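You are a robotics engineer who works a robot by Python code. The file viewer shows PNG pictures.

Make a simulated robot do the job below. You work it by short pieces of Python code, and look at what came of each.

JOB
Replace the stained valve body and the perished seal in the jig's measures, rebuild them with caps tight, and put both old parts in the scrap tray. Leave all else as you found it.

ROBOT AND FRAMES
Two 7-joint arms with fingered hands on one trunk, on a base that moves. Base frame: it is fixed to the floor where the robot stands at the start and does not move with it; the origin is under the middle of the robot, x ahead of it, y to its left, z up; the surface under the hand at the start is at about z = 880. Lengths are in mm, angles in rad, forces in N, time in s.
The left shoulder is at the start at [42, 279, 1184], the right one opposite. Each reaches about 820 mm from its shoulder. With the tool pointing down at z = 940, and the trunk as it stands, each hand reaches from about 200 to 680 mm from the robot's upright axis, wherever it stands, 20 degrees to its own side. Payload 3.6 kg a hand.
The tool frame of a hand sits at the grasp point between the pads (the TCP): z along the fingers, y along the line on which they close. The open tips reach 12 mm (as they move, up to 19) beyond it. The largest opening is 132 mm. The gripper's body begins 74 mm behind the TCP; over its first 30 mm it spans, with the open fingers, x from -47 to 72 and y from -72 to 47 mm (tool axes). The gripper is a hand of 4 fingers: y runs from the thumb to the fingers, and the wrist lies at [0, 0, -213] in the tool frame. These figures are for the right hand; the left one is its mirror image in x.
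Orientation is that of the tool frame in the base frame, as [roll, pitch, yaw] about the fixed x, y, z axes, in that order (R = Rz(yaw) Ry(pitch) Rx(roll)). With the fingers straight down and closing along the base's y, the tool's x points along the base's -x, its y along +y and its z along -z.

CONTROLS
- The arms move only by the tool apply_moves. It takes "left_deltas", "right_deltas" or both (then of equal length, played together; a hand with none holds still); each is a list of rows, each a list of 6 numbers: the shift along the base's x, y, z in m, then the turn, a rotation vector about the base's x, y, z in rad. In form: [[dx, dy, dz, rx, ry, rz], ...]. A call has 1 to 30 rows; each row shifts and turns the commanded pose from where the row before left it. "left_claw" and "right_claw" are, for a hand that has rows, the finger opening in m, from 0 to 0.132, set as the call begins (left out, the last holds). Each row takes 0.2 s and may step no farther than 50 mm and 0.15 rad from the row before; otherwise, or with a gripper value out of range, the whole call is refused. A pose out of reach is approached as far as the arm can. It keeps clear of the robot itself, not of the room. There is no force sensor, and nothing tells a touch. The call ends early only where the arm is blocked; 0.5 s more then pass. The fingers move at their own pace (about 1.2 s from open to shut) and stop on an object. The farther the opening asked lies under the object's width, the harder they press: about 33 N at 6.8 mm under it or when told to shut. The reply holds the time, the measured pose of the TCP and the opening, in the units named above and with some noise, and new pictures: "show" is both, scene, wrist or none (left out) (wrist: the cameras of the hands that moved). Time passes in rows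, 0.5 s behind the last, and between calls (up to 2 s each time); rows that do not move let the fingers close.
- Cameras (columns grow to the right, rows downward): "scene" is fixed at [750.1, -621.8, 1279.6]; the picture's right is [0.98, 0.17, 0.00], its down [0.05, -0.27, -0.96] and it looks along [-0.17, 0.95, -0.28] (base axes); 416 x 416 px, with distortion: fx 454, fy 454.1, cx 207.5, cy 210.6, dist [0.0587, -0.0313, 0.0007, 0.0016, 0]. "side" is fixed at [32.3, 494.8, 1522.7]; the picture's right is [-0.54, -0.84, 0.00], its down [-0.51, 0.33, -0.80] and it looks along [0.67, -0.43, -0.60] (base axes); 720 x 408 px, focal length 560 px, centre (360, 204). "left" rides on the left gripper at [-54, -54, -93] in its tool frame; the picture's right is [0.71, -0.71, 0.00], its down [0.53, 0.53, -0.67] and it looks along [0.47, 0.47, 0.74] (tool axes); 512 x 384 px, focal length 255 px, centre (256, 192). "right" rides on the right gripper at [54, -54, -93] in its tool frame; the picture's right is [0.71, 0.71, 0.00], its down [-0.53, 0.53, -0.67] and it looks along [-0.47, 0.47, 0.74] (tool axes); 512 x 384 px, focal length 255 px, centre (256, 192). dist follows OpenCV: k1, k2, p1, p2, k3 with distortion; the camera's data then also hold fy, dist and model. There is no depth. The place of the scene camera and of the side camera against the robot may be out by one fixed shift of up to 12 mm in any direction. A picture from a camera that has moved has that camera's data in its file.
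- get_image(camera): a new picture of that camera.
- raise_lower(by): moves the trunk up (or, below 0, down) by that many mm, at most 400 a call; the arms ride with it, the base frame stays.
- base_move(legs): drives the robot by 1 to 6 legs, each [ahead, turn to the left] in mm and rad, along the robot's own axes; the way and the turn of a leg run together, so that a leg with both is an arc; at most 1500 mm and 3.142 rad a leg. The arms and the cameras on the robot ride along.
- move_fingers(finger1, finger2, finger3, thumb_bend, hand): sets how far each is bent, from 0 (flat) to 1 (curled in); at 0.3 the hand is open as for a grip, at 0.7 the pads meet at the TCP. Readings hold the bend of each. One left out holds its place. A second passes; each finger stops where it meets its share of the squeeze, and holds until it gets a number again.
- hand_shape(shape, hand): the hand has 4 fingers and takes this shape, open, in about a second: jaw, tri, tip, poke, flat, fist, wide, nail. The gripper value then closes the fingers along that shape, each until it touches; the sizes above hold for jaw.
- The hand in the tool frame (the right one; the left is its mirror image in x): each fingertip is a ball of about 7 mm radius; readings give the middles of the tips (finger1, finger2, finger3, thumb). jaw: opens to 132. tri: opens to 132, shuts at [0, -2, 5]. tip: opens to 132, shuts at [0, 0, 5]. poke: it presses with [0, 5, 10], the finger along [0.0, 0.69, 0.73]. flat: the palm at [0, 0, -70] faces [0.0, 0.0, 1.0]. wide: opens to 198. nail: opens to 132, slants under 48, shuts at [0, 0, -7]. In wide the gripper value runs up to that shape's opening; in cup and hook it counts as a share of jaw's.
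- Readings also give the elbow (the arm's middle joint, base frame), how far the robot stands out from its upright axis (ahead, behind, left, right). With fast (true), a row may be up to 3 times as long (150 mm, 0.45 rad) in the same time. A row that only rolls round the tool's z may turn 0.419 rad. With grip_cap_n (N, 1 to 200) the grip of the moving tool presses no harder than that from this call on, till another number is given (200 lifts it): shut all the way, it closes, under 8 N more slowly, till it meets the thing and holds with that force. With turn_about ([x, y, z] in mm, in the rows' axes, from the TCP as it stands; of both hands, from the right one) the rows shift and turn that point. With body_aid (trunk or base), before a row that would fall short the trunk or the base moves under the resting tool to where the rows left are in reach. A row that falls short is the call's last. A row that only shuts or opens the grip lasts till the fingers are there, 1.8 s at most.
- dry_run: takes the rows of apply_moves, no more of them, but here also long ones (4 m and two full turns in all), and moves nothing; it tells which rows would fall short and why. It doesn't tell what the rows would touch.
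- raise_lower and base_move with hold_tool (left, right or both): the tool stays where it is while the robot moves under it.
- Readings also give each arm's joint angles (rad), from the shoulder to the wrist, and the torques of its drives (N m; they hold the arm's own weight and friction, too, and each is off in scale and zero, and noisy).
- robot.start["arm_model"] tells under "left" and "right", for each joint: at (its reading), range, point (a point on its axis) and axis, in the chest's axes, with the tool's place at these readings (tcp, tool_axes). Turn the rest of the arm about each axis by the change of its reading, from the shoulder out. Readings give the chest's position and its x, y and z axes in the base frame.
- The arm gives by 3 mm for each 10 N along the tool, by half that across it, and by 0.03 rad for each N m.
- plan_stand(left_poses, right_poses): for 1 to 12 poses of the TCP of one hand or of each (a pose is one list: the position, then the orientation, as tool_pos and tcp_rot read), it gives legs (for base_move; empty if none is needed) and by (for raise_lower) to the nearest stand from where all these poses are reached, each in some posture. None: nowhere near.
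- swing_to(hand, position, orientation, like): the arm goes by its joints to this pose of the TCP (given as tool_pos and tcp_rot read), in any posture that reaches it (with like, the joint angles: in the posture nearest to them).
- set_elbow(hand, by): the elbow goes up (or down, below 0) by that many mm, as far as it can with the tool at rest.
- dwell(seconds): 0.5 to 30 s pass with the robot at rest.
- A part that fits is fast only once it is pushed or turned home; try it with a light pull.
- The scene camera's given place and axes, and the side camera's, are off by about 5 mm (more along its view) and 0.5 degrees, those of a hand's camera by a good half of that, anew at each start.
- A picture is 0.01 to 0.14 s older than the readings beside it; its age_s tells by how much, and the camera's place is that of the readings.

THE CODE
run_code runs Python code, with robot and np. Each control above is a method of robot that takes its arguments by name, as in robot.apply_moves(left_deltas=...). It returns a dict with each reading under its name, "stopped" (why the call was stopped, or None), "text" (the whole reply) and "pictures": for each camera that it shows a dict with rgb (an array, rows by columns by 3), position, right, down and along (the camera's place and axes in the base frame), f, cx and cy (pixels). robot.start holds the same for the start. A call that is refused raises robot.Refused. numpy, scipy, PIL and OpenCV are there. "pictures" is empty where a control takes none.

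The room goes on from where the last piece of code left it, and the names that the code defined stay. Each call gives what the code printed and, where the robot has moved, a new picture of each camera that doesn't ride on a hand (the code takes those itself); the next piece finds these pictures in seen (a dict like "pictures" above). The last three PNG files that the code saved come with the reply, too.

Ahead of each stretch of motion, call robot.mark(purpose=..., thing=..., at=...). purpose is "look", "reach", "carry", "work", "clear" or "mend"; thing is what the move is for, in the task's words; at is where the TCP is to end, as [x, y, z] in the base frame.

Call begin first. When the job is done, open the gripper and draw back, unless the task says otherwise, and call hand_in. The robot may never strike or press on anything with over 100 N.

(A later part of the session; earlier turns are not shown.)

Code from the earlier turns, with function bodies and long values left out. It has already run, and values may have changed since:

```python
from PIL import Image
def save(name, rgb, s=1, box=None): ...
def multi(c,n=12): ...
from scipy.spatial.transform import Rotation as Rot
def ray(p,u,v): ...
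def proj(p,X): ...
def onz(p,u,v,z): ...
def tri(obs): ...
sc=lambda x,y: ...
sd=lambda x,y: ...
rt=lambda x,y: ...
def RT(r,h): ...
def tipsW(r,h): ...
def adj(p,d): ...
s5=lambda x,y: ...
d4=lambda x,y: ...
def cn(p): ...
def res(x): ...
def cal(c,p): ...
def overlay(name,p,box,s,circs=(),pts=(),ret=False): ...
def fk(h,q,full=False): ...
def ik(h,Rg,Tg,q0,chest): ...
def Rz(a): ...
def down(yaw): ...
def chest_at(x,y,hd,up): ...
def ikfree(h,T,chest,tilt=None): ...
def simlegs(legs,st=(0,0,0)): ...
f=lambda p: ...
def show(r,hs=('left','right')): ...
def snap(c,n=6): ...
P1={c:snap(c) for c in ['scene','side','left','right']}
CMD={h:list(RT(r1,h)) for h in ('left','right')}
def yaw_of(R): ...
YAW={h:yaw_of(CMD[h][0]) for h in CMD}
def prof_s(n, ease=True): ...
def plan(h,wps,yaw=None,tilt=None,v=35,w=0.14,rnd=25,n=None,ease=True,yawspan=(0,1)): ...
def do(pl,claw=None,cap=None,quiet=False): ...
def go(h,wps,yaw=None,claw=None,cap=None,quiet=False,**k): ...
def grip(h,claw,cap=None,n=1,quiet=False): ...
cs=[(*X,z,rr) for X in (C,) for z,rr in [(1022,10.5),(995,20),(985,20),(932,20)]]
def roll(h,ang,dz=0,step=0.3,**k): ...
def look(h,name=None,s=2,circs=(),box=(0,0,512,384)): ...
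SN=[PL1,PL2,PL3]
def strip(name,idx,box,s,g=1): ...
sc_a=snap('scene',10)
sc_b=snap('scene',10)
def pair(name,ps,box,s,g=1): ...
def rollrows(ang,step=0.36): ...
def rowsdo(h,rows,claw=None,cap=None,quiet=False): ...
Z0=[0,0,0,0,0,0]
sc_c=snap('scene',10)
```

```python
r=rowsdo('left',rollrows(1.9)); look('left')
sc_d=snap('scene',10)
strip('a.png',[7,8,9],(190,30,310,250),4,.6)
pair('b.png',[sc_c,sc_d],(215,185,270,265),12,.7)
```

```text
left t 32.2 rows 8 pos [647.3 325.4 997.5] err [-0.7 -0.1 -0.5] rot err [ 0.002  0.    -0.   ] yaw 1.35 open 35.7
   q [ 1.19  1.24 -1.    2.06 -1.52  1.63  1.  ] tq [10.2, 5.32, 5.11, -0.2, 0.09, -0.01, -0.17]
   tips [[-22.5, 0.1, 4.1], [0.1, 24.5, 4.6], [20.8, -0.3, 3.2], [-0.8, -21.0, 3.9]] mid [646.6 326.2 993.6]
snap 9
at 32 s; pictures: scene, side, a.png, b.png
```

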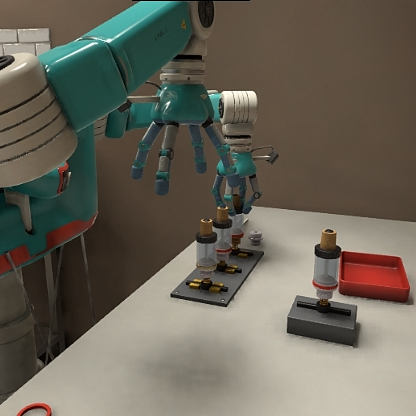

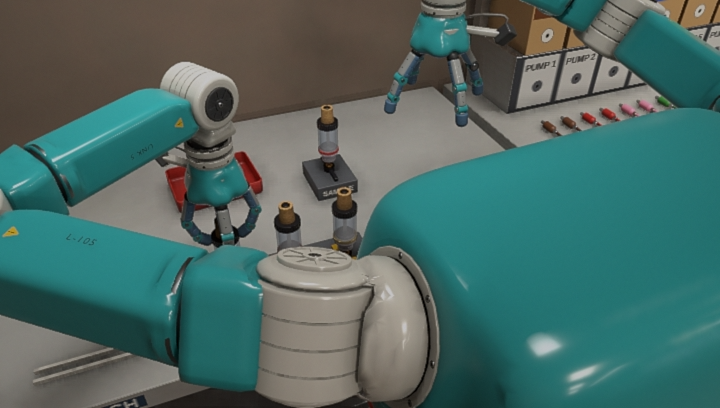

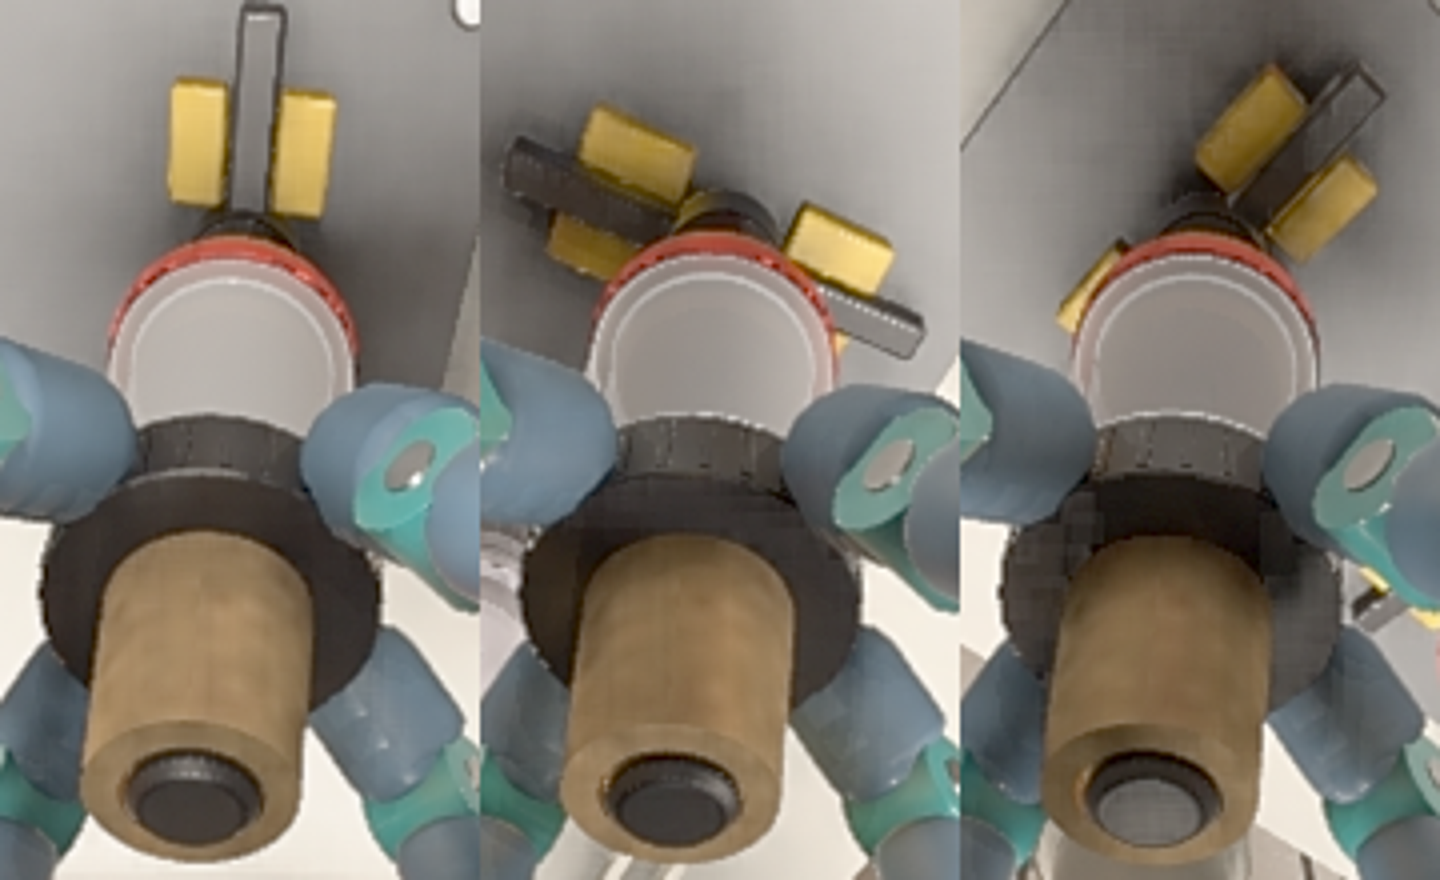

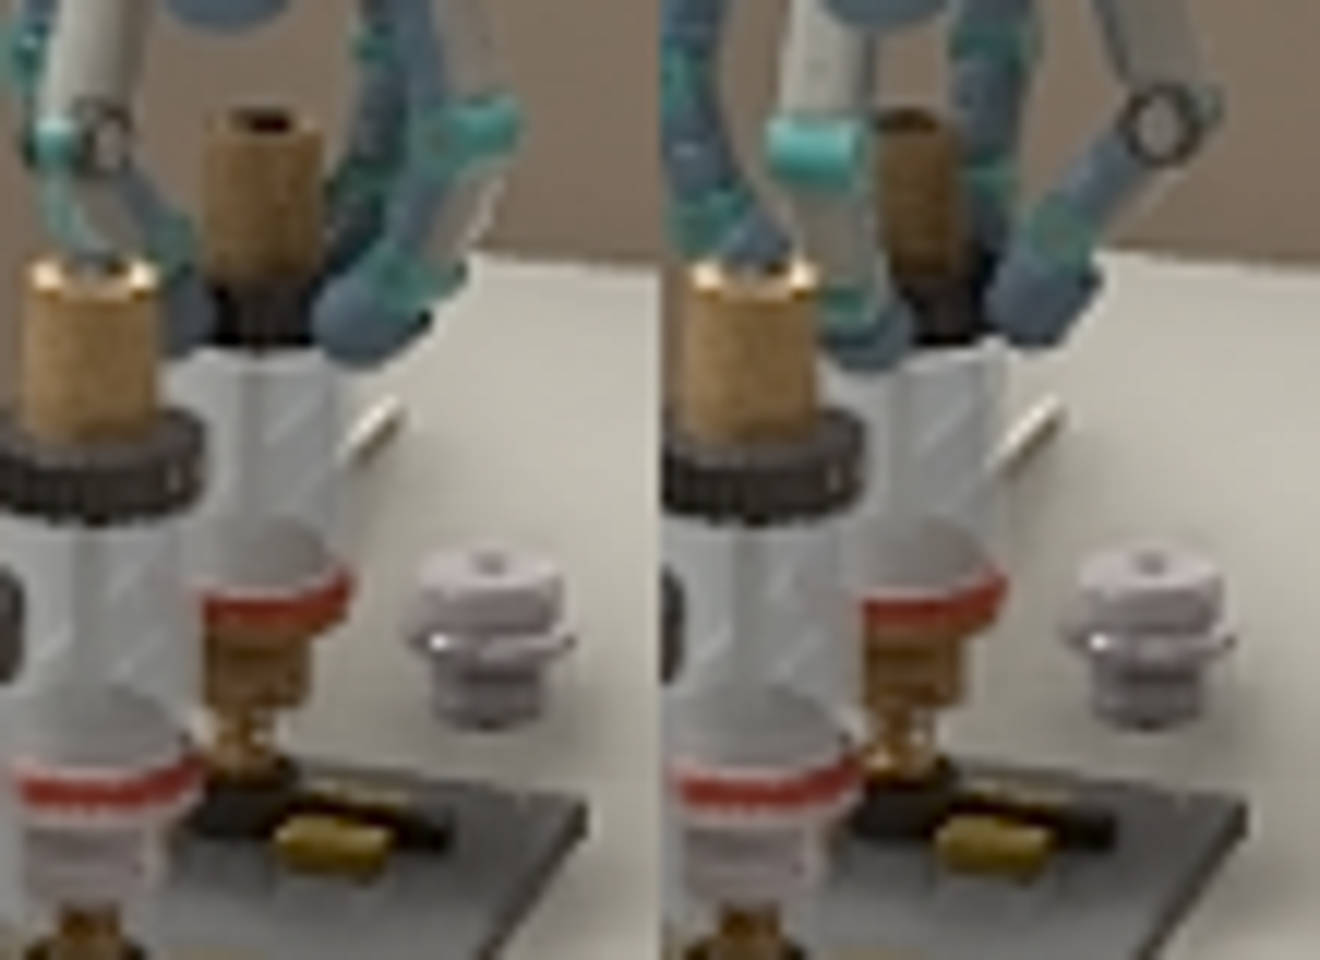

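```python
r=rowsdo('left',rollrows(1.9)); look('left')
sc_e=snap('scene',10)
strip('a.png',[5,9,10],(190,30,310,250),4,.6)
pair('b.png',[sc_a,sc_e],(215,185,270,265),12,.7)
```

```text
left t 34.3 rows 8 pos [647.1 325.9 999.2] err [-0.9  0.4  1.2] rot err [-0.005  0.003 -0.   ] yaw 3.25 open 35.7
   q [ 1.22  1.26 -1.04  2.06 -1.5   1.59  2.89] tq [10.11, 5.37, 5.28, 0.08, 0.04, 0.06, -0.15]
   tips [[-22.5, 0.1, 4.1], [0.1, 24.5, 4.6], [21.8, -0.4, 4.0], [-0.8, -21.0, 3.9]] mid [646.8 325.  995.1]
snap 10
at 34 s; pictures: scene, side, a.png, b.png
```

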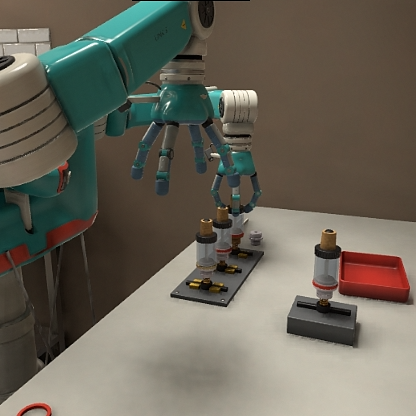

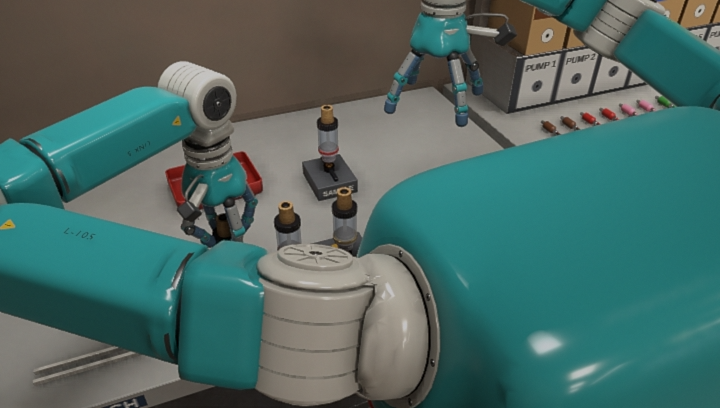

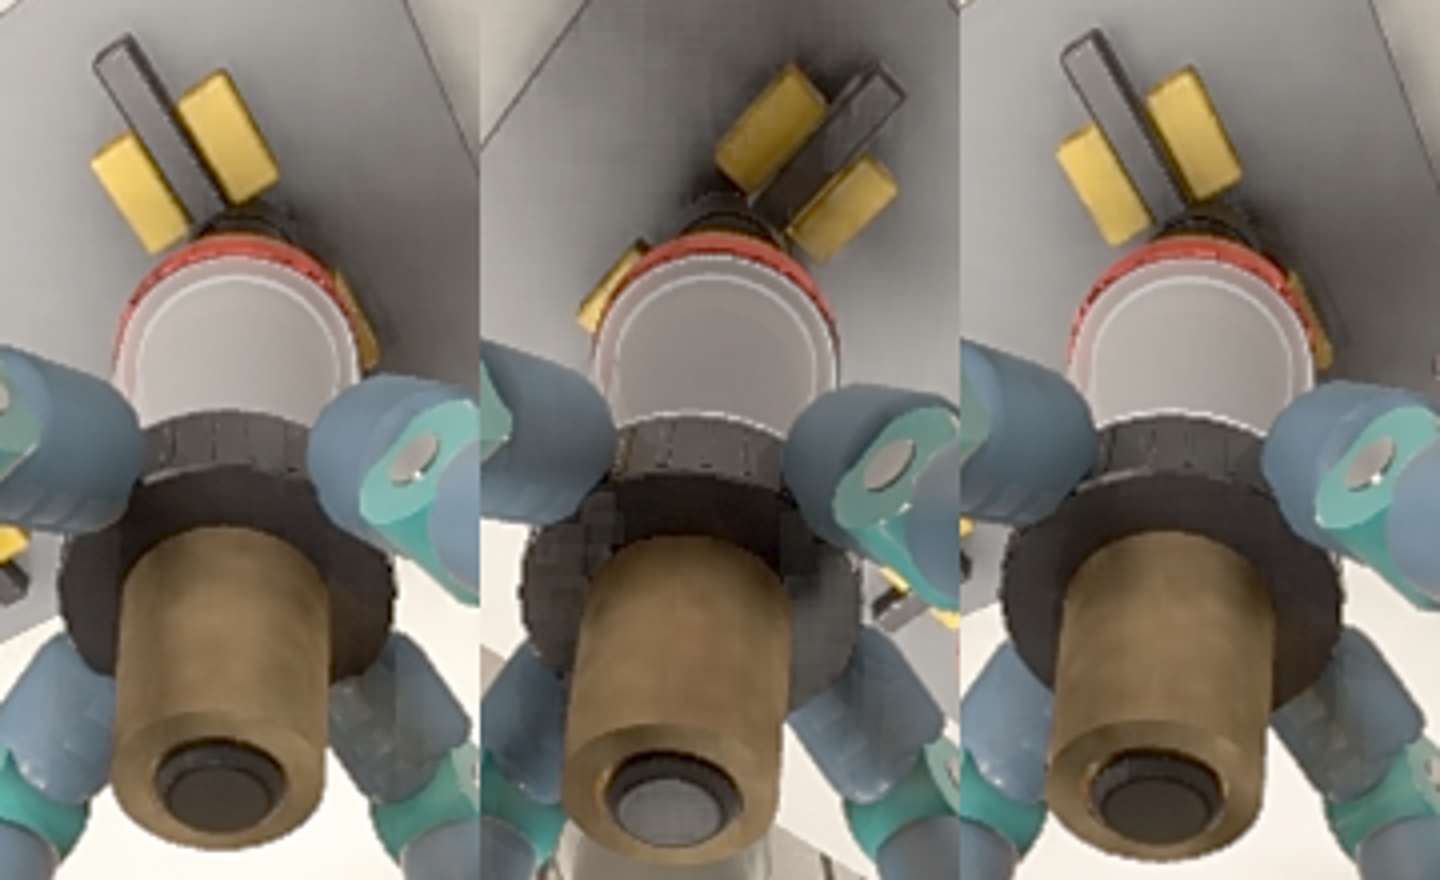

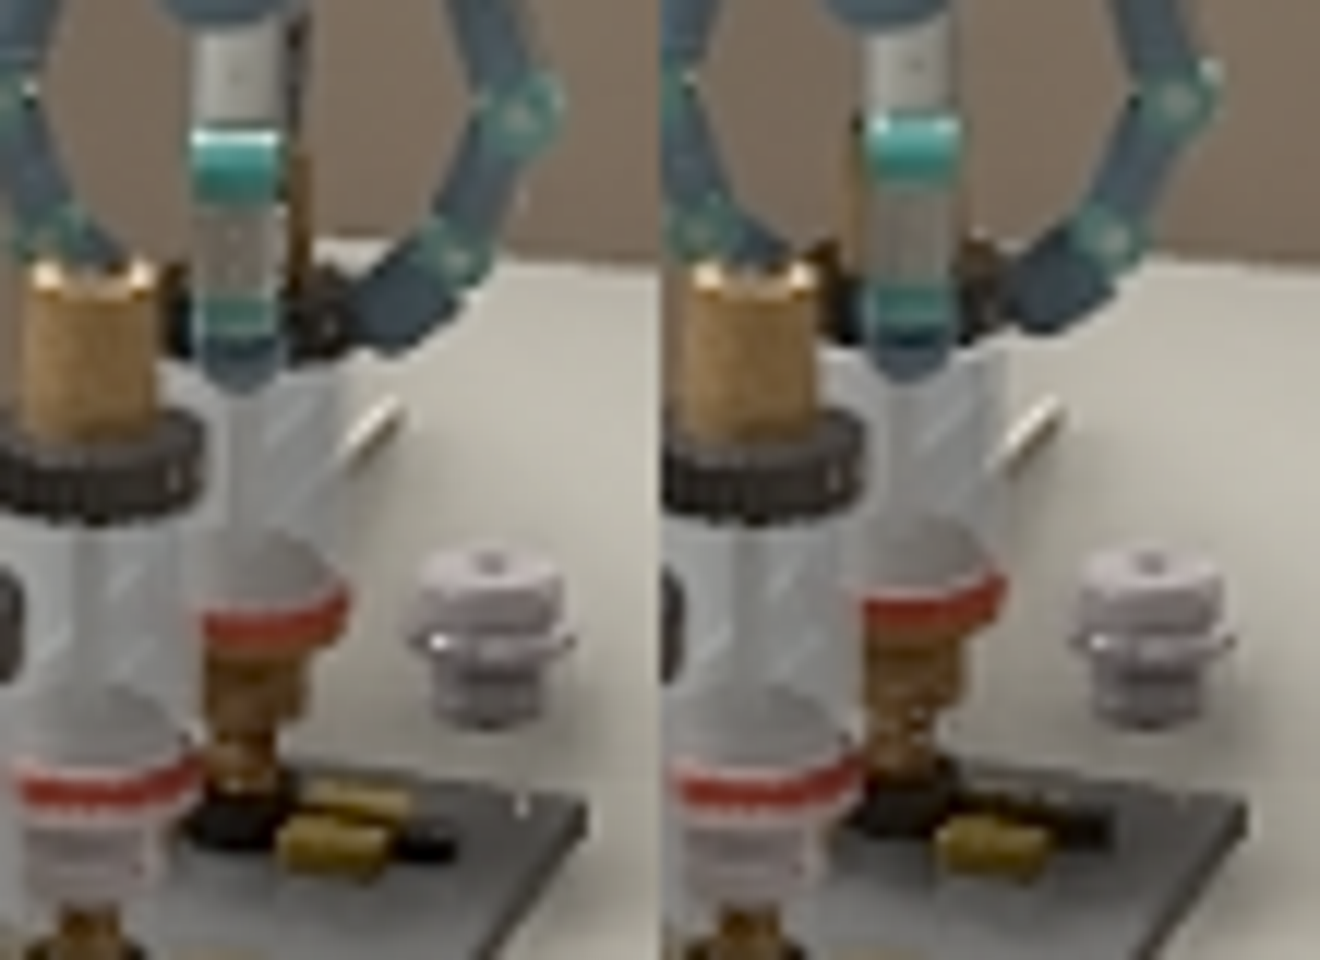

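```python
strip('a.png',[2,3,4,5,6],(225,80,275,155),6,.8)
strip('b.png',[7,8,9,10],(225,80,275,155),6,.8)
np.set_printoptions(linewidth=200,suppress=True)
def edge(v,lo,hi):
    v=np.asarray(v,float); g=np.abs(np.diff(v))[lo:hi]; k=g.argmax(); a,b=max(k-1,0),k+2
    return round(lo+1+(g[a:b]*np.arange(a,min(b,len(g)))).sum()/g[a:b].sum(),2)
for n,p in [('0',P1['scene']),('a',sc_a),('b',sc_b),('c',sc_c),('d',sc_d),('e',sc_e)]:
    I=p['rgb'].astype(float)
    cap=edge(I[:,238:241].mean((1,2)),211,219)
    red=(I[228:241,235:239,0]-I[228:241,235:239,1]).mean(1); w=np.clip(red-35,0,None)
    bar=I[248:262,249:252].mean((1,2)); wb=np.clip(bar.max()*.75-bar,0,None)
    print(n,'cap',cap,'seal',round(228+(w*np.arange(13)).sum()/w.sum(),2),'bar',bar.round())
```

```text
0 cap 216.13 seal 236.98 bar [169. 145.  85.  93.  88.  45.  58.   3.   1.  55.  88.  89.  89.  94.]
a cap 215.87 seal 237.09 bar [93. 77. 42. 47. 47. 26. 21.  2.  0. 33. 47. 49. 52. 59.]
b cap 213.99 seal 235.41 bar [93. 78. 46. 43. 23.  8.  4.  9. 25. 31. 37. 40. 49. 61.]
c cap 214.23 seal 235.54 bar [91. 75. 41. 48. 30. 15.  2.  2. 20. 34. 41. 45. 52. 61.]
d cap 214.05 seal 235.58 bar [95. 78. 42. 45. 25.  8.  2.  4. 23. 36. 42. 46. 53. 66.]
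e cap 214.0 seal 235.54 bar [89. 74. 43. 40. 21.  5.  3.  7. 26. 31. 39. 40. 49. 62.]
at 34 s; pictures: a.png, b.png
```

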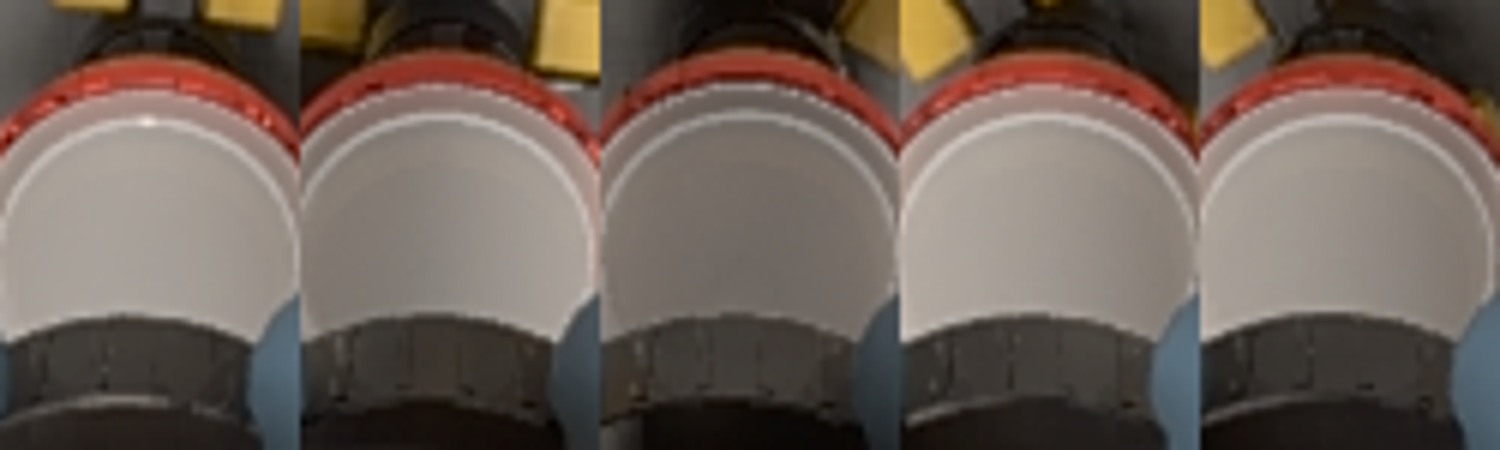

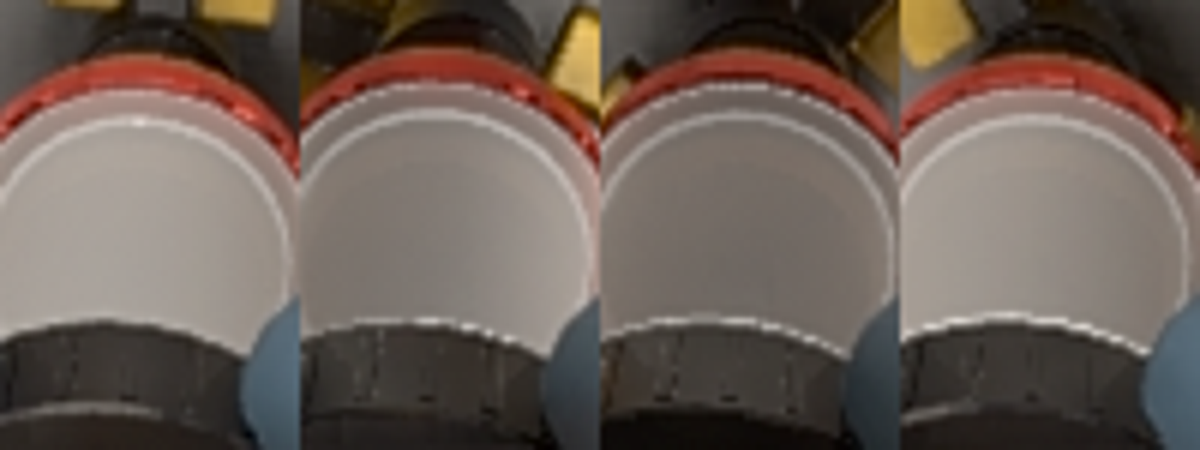

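```python
r=go('left',[CMD['left'][1]+[0,0,-3]],n=1,quiet=True)
r=rowsdo('left',[Z0,Z0]+rollrows(-5.7,.4),claw=56,quiet=True)
r=grip('left',25); look('left')
r=rowsdo('left',[[0,0,.0025,0,0,0]]+rollrows(2.85)); look('left')
sc_f=snap('scene',10)
strip('a.png',[10,11,12],(190,30,310,250),4,.6)
pair('b.png',[sc_a,sc_f],(215,185,270,265),12,.7)
def meas(p):
    I=p['rgb'].astype(float)
    cap=edge(I[:,238:241].mean((1,2)),211,219)
    red=(I[228:241,235:239,0]-I[228:241,235:239,1]).mean(1); w=np.clip(red-35,0,None)
    print('cap',cap,'seal',round(228+(w*np.arange(13)).sum()/w.sum(),2),'bar',I[248:262,249:252].mean((1,2)).round())
meas(sc_f)
```

```text
left t 41.5 rows 1 pos [646.8 325.9 996.8] err [-1.2  0.4  1.8] rot err [-0.004  0.003 -0.002] yaw -2.45 open 33.7
   q [ 1.14  1.23 -0.96  2.06 -1.54  1.65 -2.81] tq [10.38, 5.2, 5.26, -0.38, 0.11, 0.0, -0.2]
   tips [[-23.3, 0.3, 4.2], [0.2, 23.3, 5.1], [22.5, 0.4, 4.9], [0.0, -21.0, 3.9]] mid [647.1 325.2 992.3]
snap 11
left t 44.3 rows 12 pos [647.  324.8 997.8] err [-1.  -0.7  0.3] rot err [-0.002 -0.002 -0.003] yaw 0.4 open 33.6
   q [ 1.19  1.25 -0.99  2.07 -1.51  1.63  0.05] tq [10.12, 5.46, 5.12, -0.26, 0.24, 0.02, -0.11]
   tips [[-23.3, 0.3, 4.2], [0.2, 23.3, 5.1], [22.5, 0.4, 4.9], [-0.1, -21.2, 4.5]] mid [646.9 325.5 993.1]
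snap 12
cap 216.4 seal 236.0 bar [89. 73. 40. 47. 31. 17.  3.  2. 17. 29. 36. 41. 45. 54.]
at 44 s; pictures: scene, side, a.png, b.png
```

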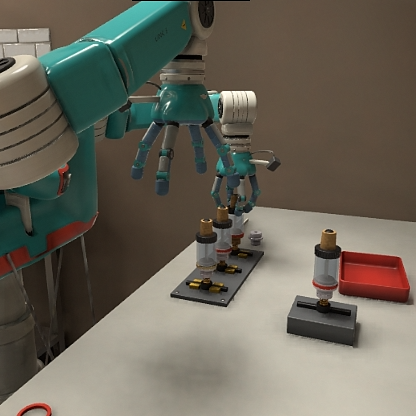

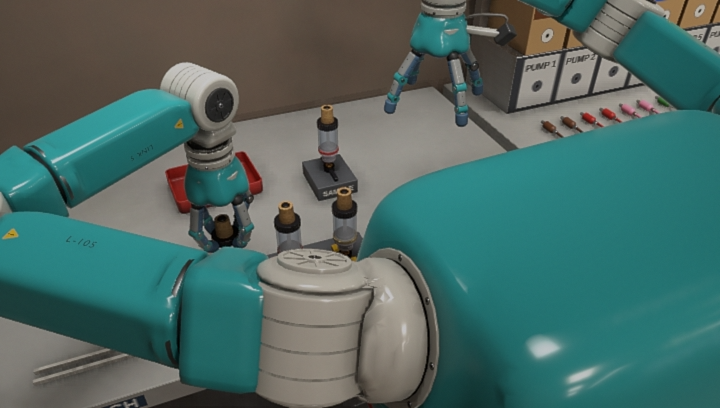

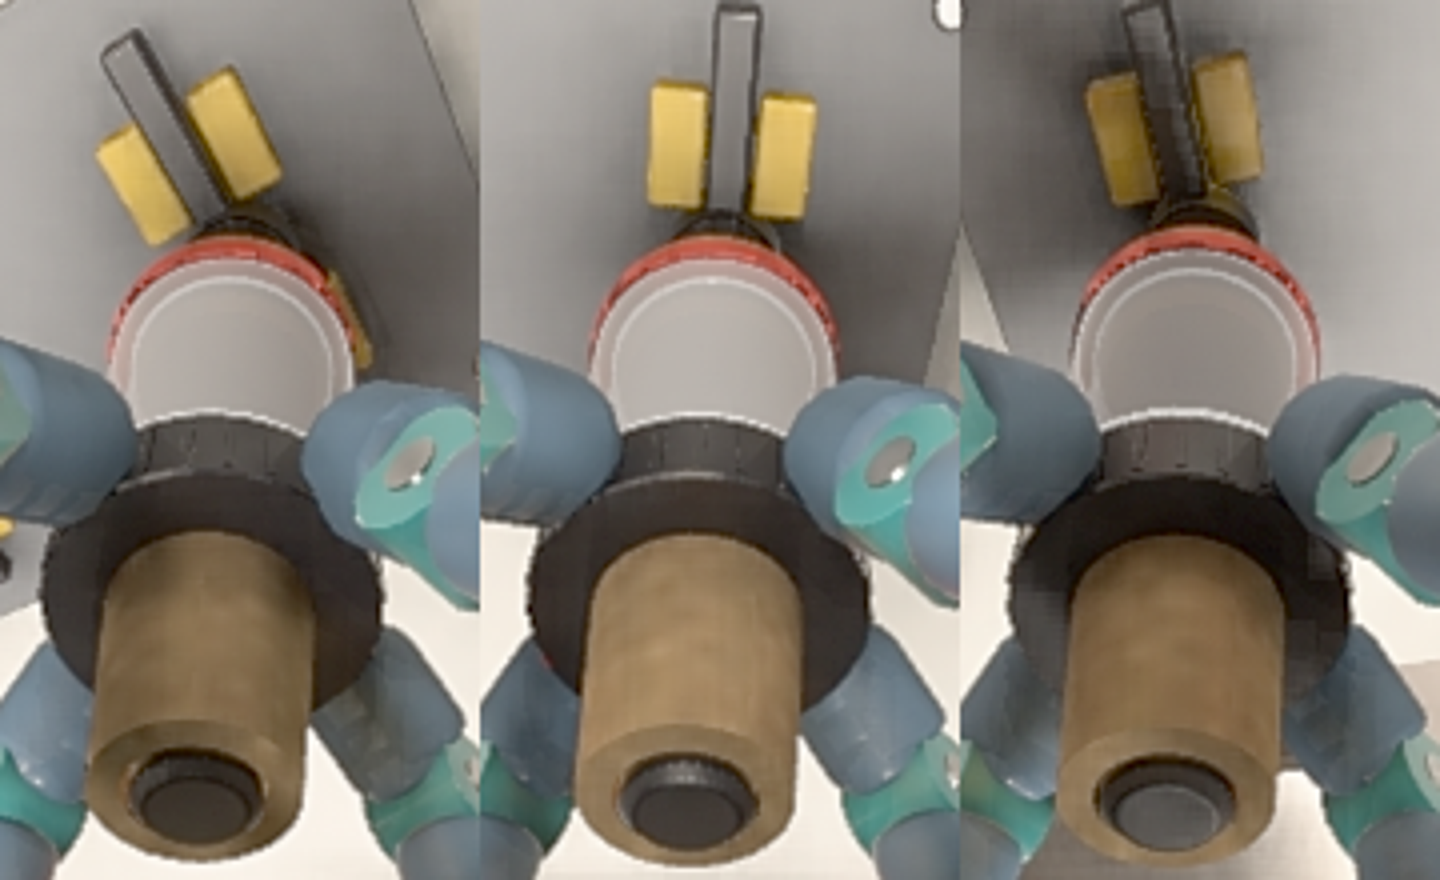

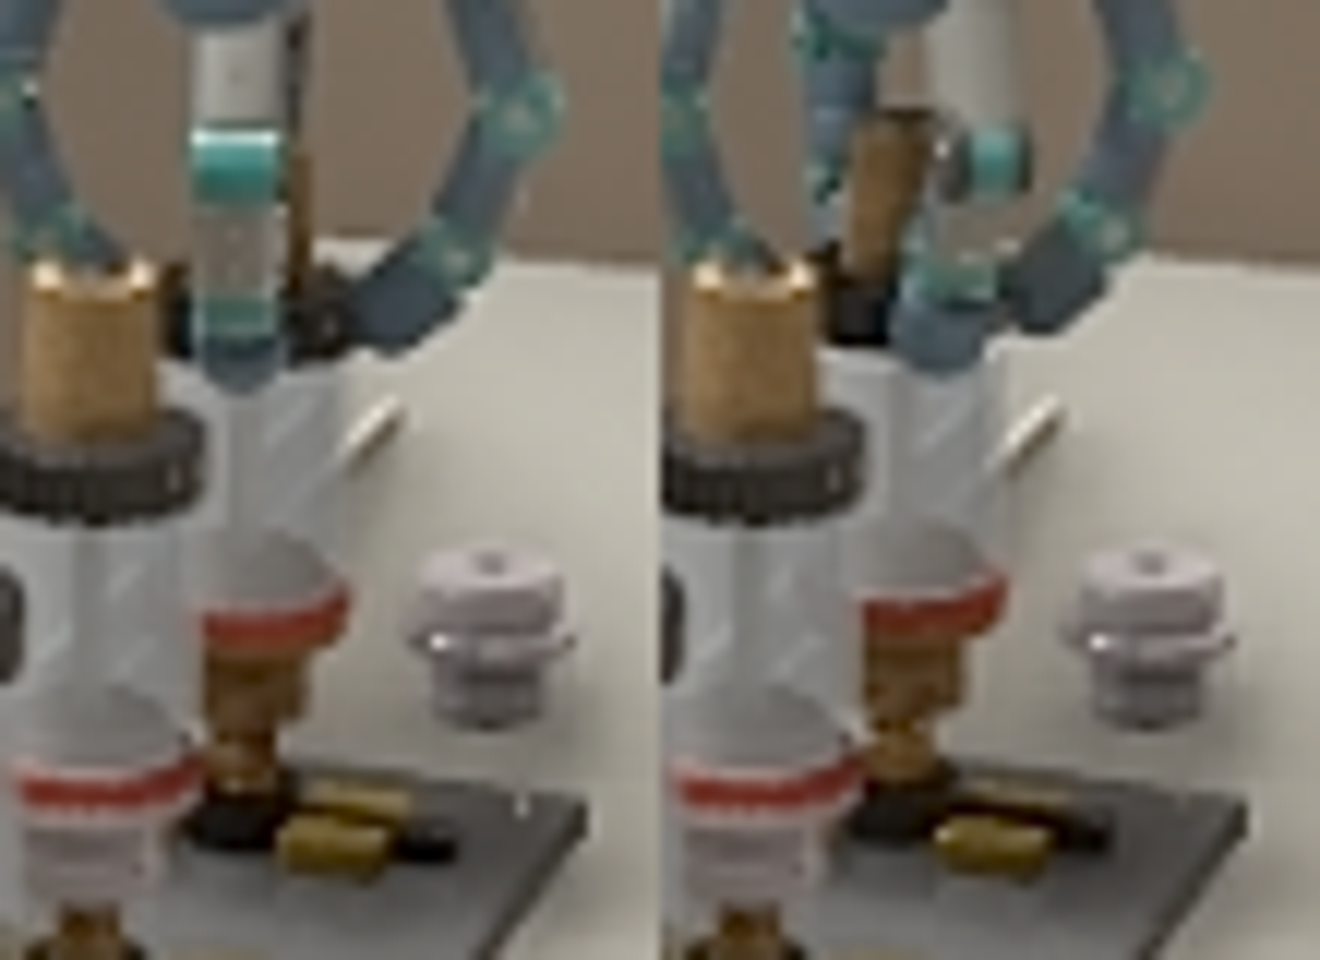

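```python
r=rowsdo('left',rollrows(2.85)); look('left')
sc_g=snap('scene',10)
strip('a.png',[10,12,13],(190,30,310,250),4,.6)
pair('b.png',[sc_a,sc_g],(215,185,270,265),12,.7)
meas(sc_g)
```

```text
left t 46.8 rows 11 pos [647.8 324.5 997.9] err [-0.2 -1.   0.4] rot err [-0.004  0.003  0.002] yaw 3.25 open 33.6
   q [ 1.22  1.25 -1.04  2.05 -1.51  1.6   2.89] tq [11.27, 4.87, 5.01, -0.66, 0.04, 0.06, -0.12]
   tips [[-23.3, 0.3, 4.2], [0.2, 23.3, 5.1], [22.5, 0.4, 4.9], [-0.1, -21.2, 4.5]] mid [647.7 323.8 993.2]
snap 13
cap 213.98 seal 236.34 bar [92. 76. 40. 48. 34. 18.  2.  1. 16. 34. 41. 44. 48. 59.]
at 47 s; pictures: scene, side, a.png, b.png
```

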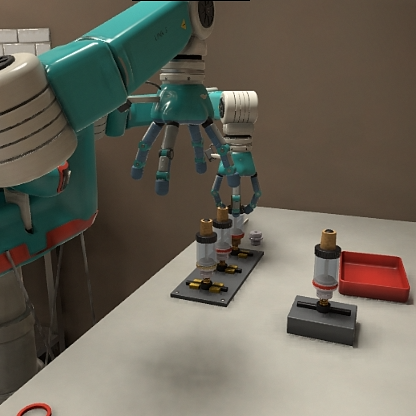

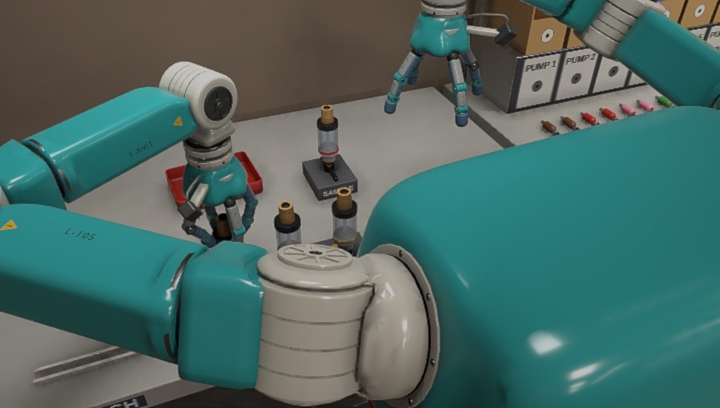

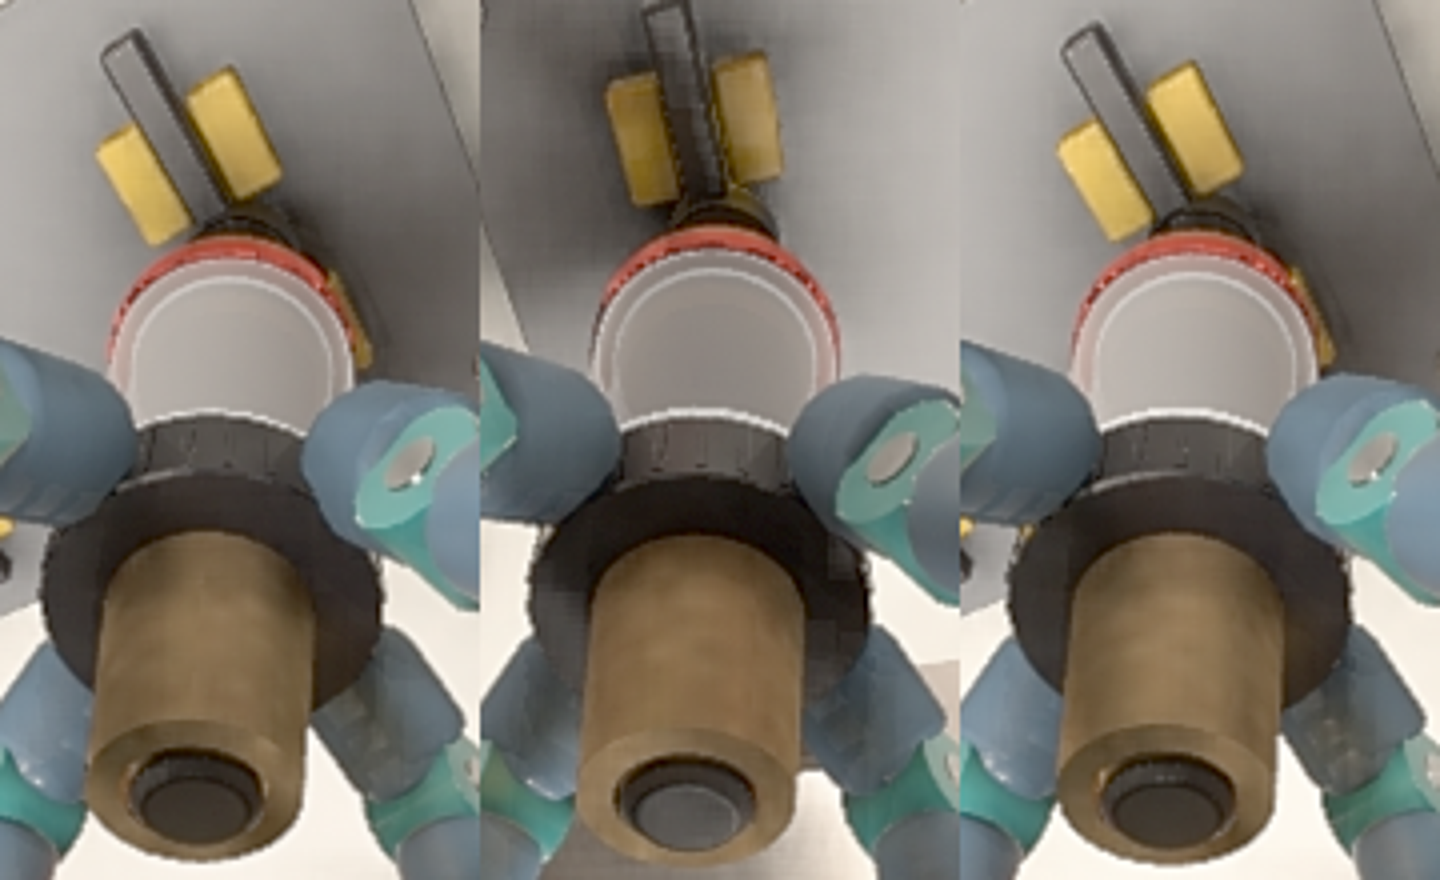

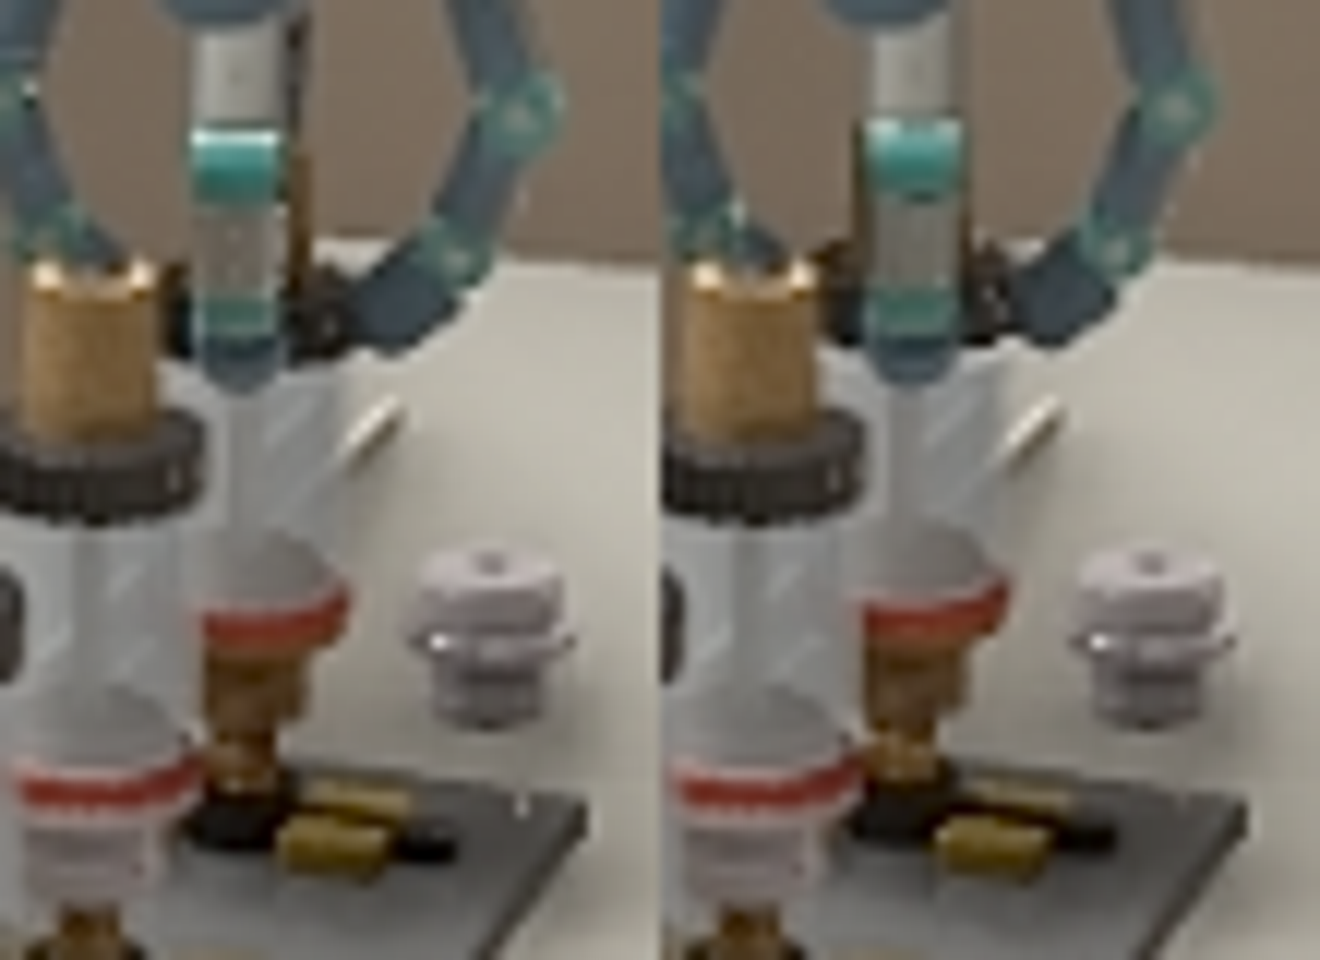

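```python
r=rowsdo('left',[Z0,Z0]+rollrows(-5.7,.4),claw=56,quiet=True)
sc_h=snap('scene',10); meas(sc_h)
r=grip('left',25); look('left')
r=rowsdo('left',[[0,0,.003,0,0,0]]+rollrows(2.85)); look('left')
sc_i=snap('scene',10)
strip('a.png',[13,14,15],(190,30,310,250),4,.6)
pair('b.png',[sc_h,sc_i],(215,185,270,265),12,.7)
meas(sc_i)
```

```text
cap 215.07 seal 237.08 bar [93. 77. 42. 44. 44. 24. 25.  1.  0. 26. 41. 45. 48. 58.]
left t 53.1 rows 1 pos [647.  324.2 997. ] err [-1.  -1.3 -0.5] rot err [0.003 0.005 0.005] yaw -2.45 open 36.5
   q [ 1.16  1.23 -0.96  2.06 -1.53  1.65 -2.79] tq [10.76, 5.45, 5.02, -0.02, 0.22, 0.03, -0.15]
   tips [[-22.0, 0.7, 3.8], [-0.2, 23.6, 5.0], [24.5, 0.1, 4.7], [0.2, -22.0, 4.0]] mid [647.8 324.2 992.6]
snap 14
left t 56.0 rows 12 pos [ 647.5  324.2 1002.6] err [-0.5 -1.3  2.1] rot err [-0.002 -0.004 -0.001] yaw 0.4 open 36.7
   q [ 1.2   1.25 -1.01  2.06 -1.51  1.62  0.04] tq [10.05, 5.73, 5.37, -0.58, 0.09, 0.04, -0.22]
   tips [[-22.0, 0.7, 3.8], [-0.2, 23.6, 5.0], [24.5, 0.1, 4.7], [0.2, -22.0, 4.0]] mid [646.7 324.5 998.2]
snap 15
cap 214.33 seal 234.72 bar [93. 78. 44. 23. 13.  6.  5. 24. 26. 32. 35. 41. 48. 56.]
at 56 s; pictures: scene, side, a.png, b.png
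```

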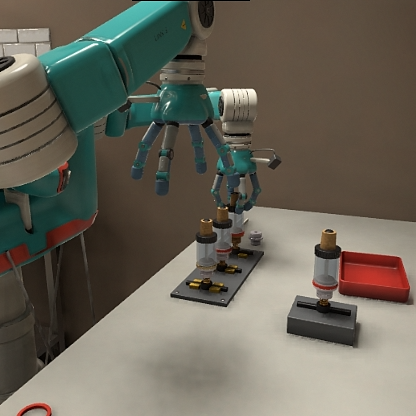

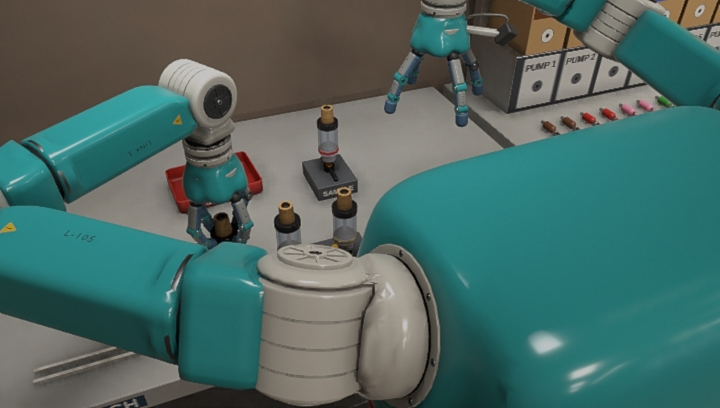

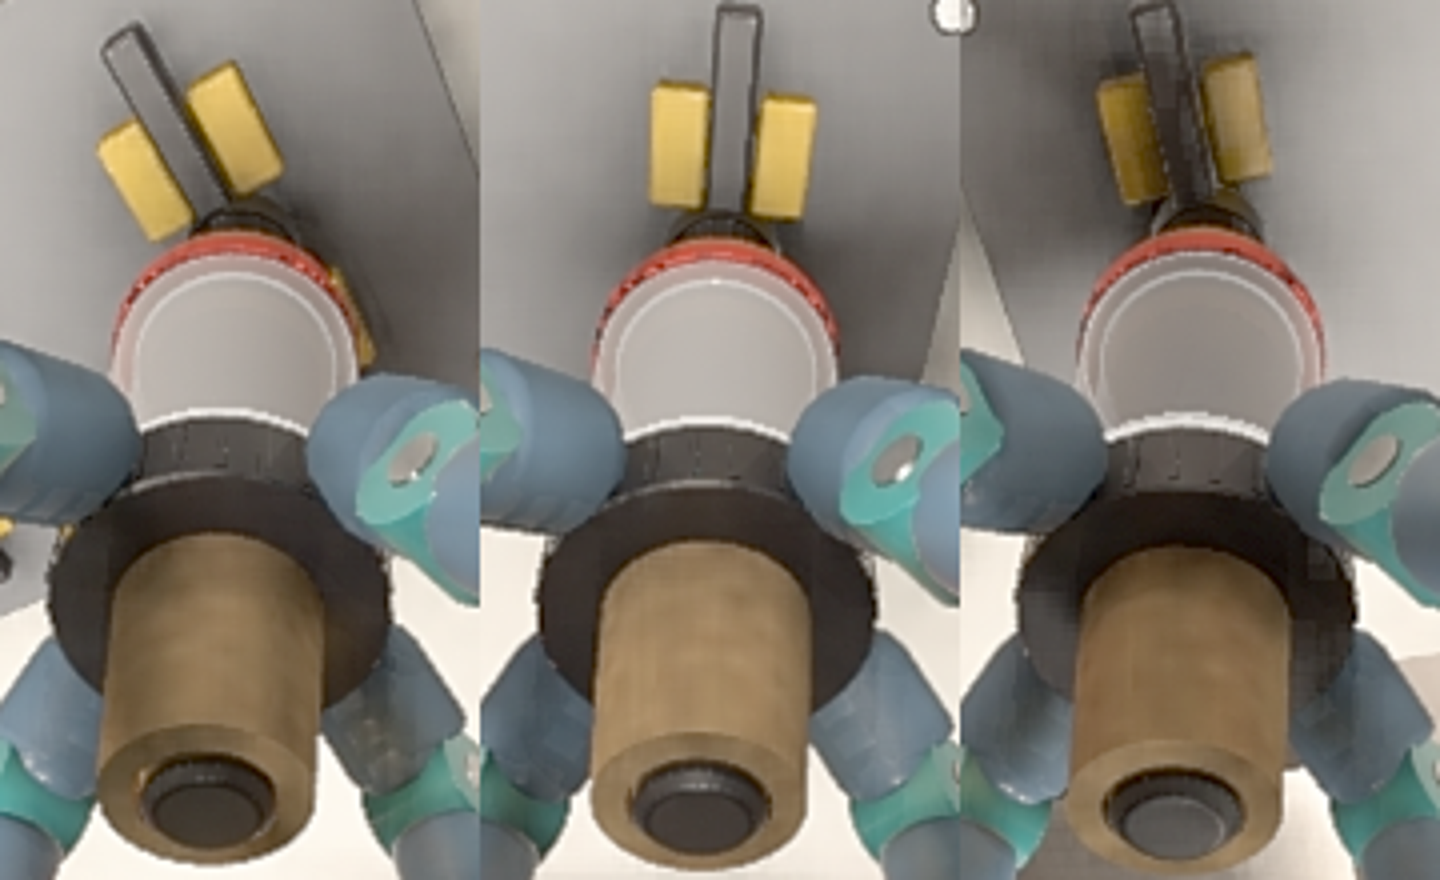

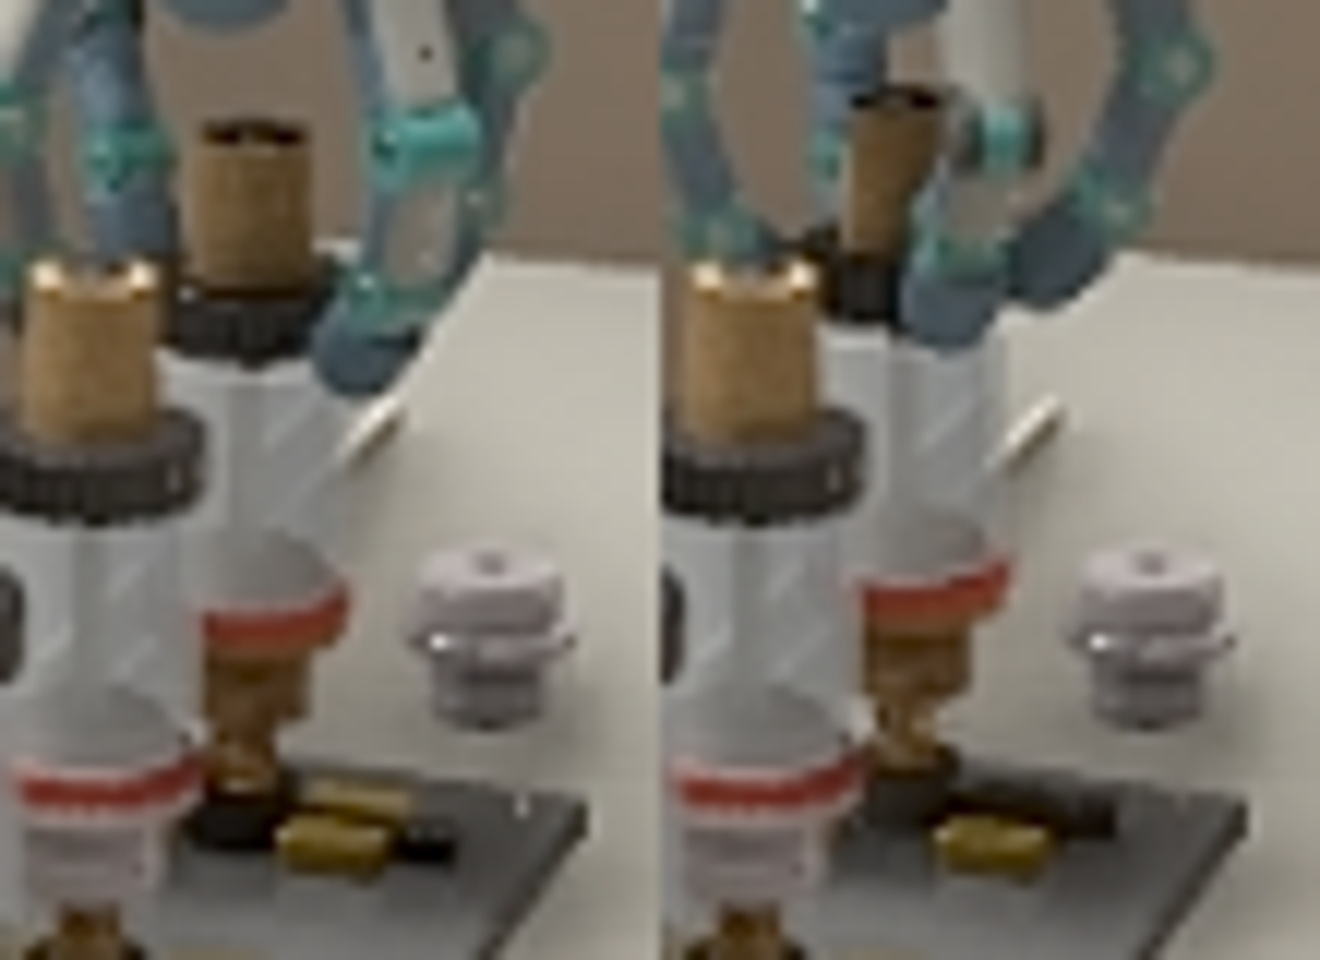

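```python
r=rowsdo('left',[[0,0,-.003,0,0,0]]+rollrows(2.85,.4)); look('left')
sc_j=snap('scene',10)
strip('a.png',[13,15,16],(190,30,310,250),4,.6)
pair('b.png',[sc_h,sc_j],(215,185,270,265),12,.7)
meas(sc_j)
```

```text
left t 58.9 rows 12 pos [646.2 324.8 999.1] err [-1.8 -0.7  1.6] rot err [ 0.     0.001 -0.002] yaw 3.25 open 36.9
   q [ 1.23  1.26 -1.05  2.06 -1.5   1.6   2.89] tq [9.98, 5.33, 5.31, -0.34, 0.19, -0.01, -0.14]
   tips [[-22.0, 0.7, 3.8], [0.4, 23.4, 4.7], [22.1, -0.8, 4.4], [0.2, -22.0, 4.0]] mid [646.4 324.5 994.9]
snap 16
cap 214.3 seal 236.63 bar [89. 73. 39. 46. 38. 26.  9.  3.  8. 35. 46. 48. 51. 60.]
at 59 s; pictures: scene, side, a.png, b.png
```

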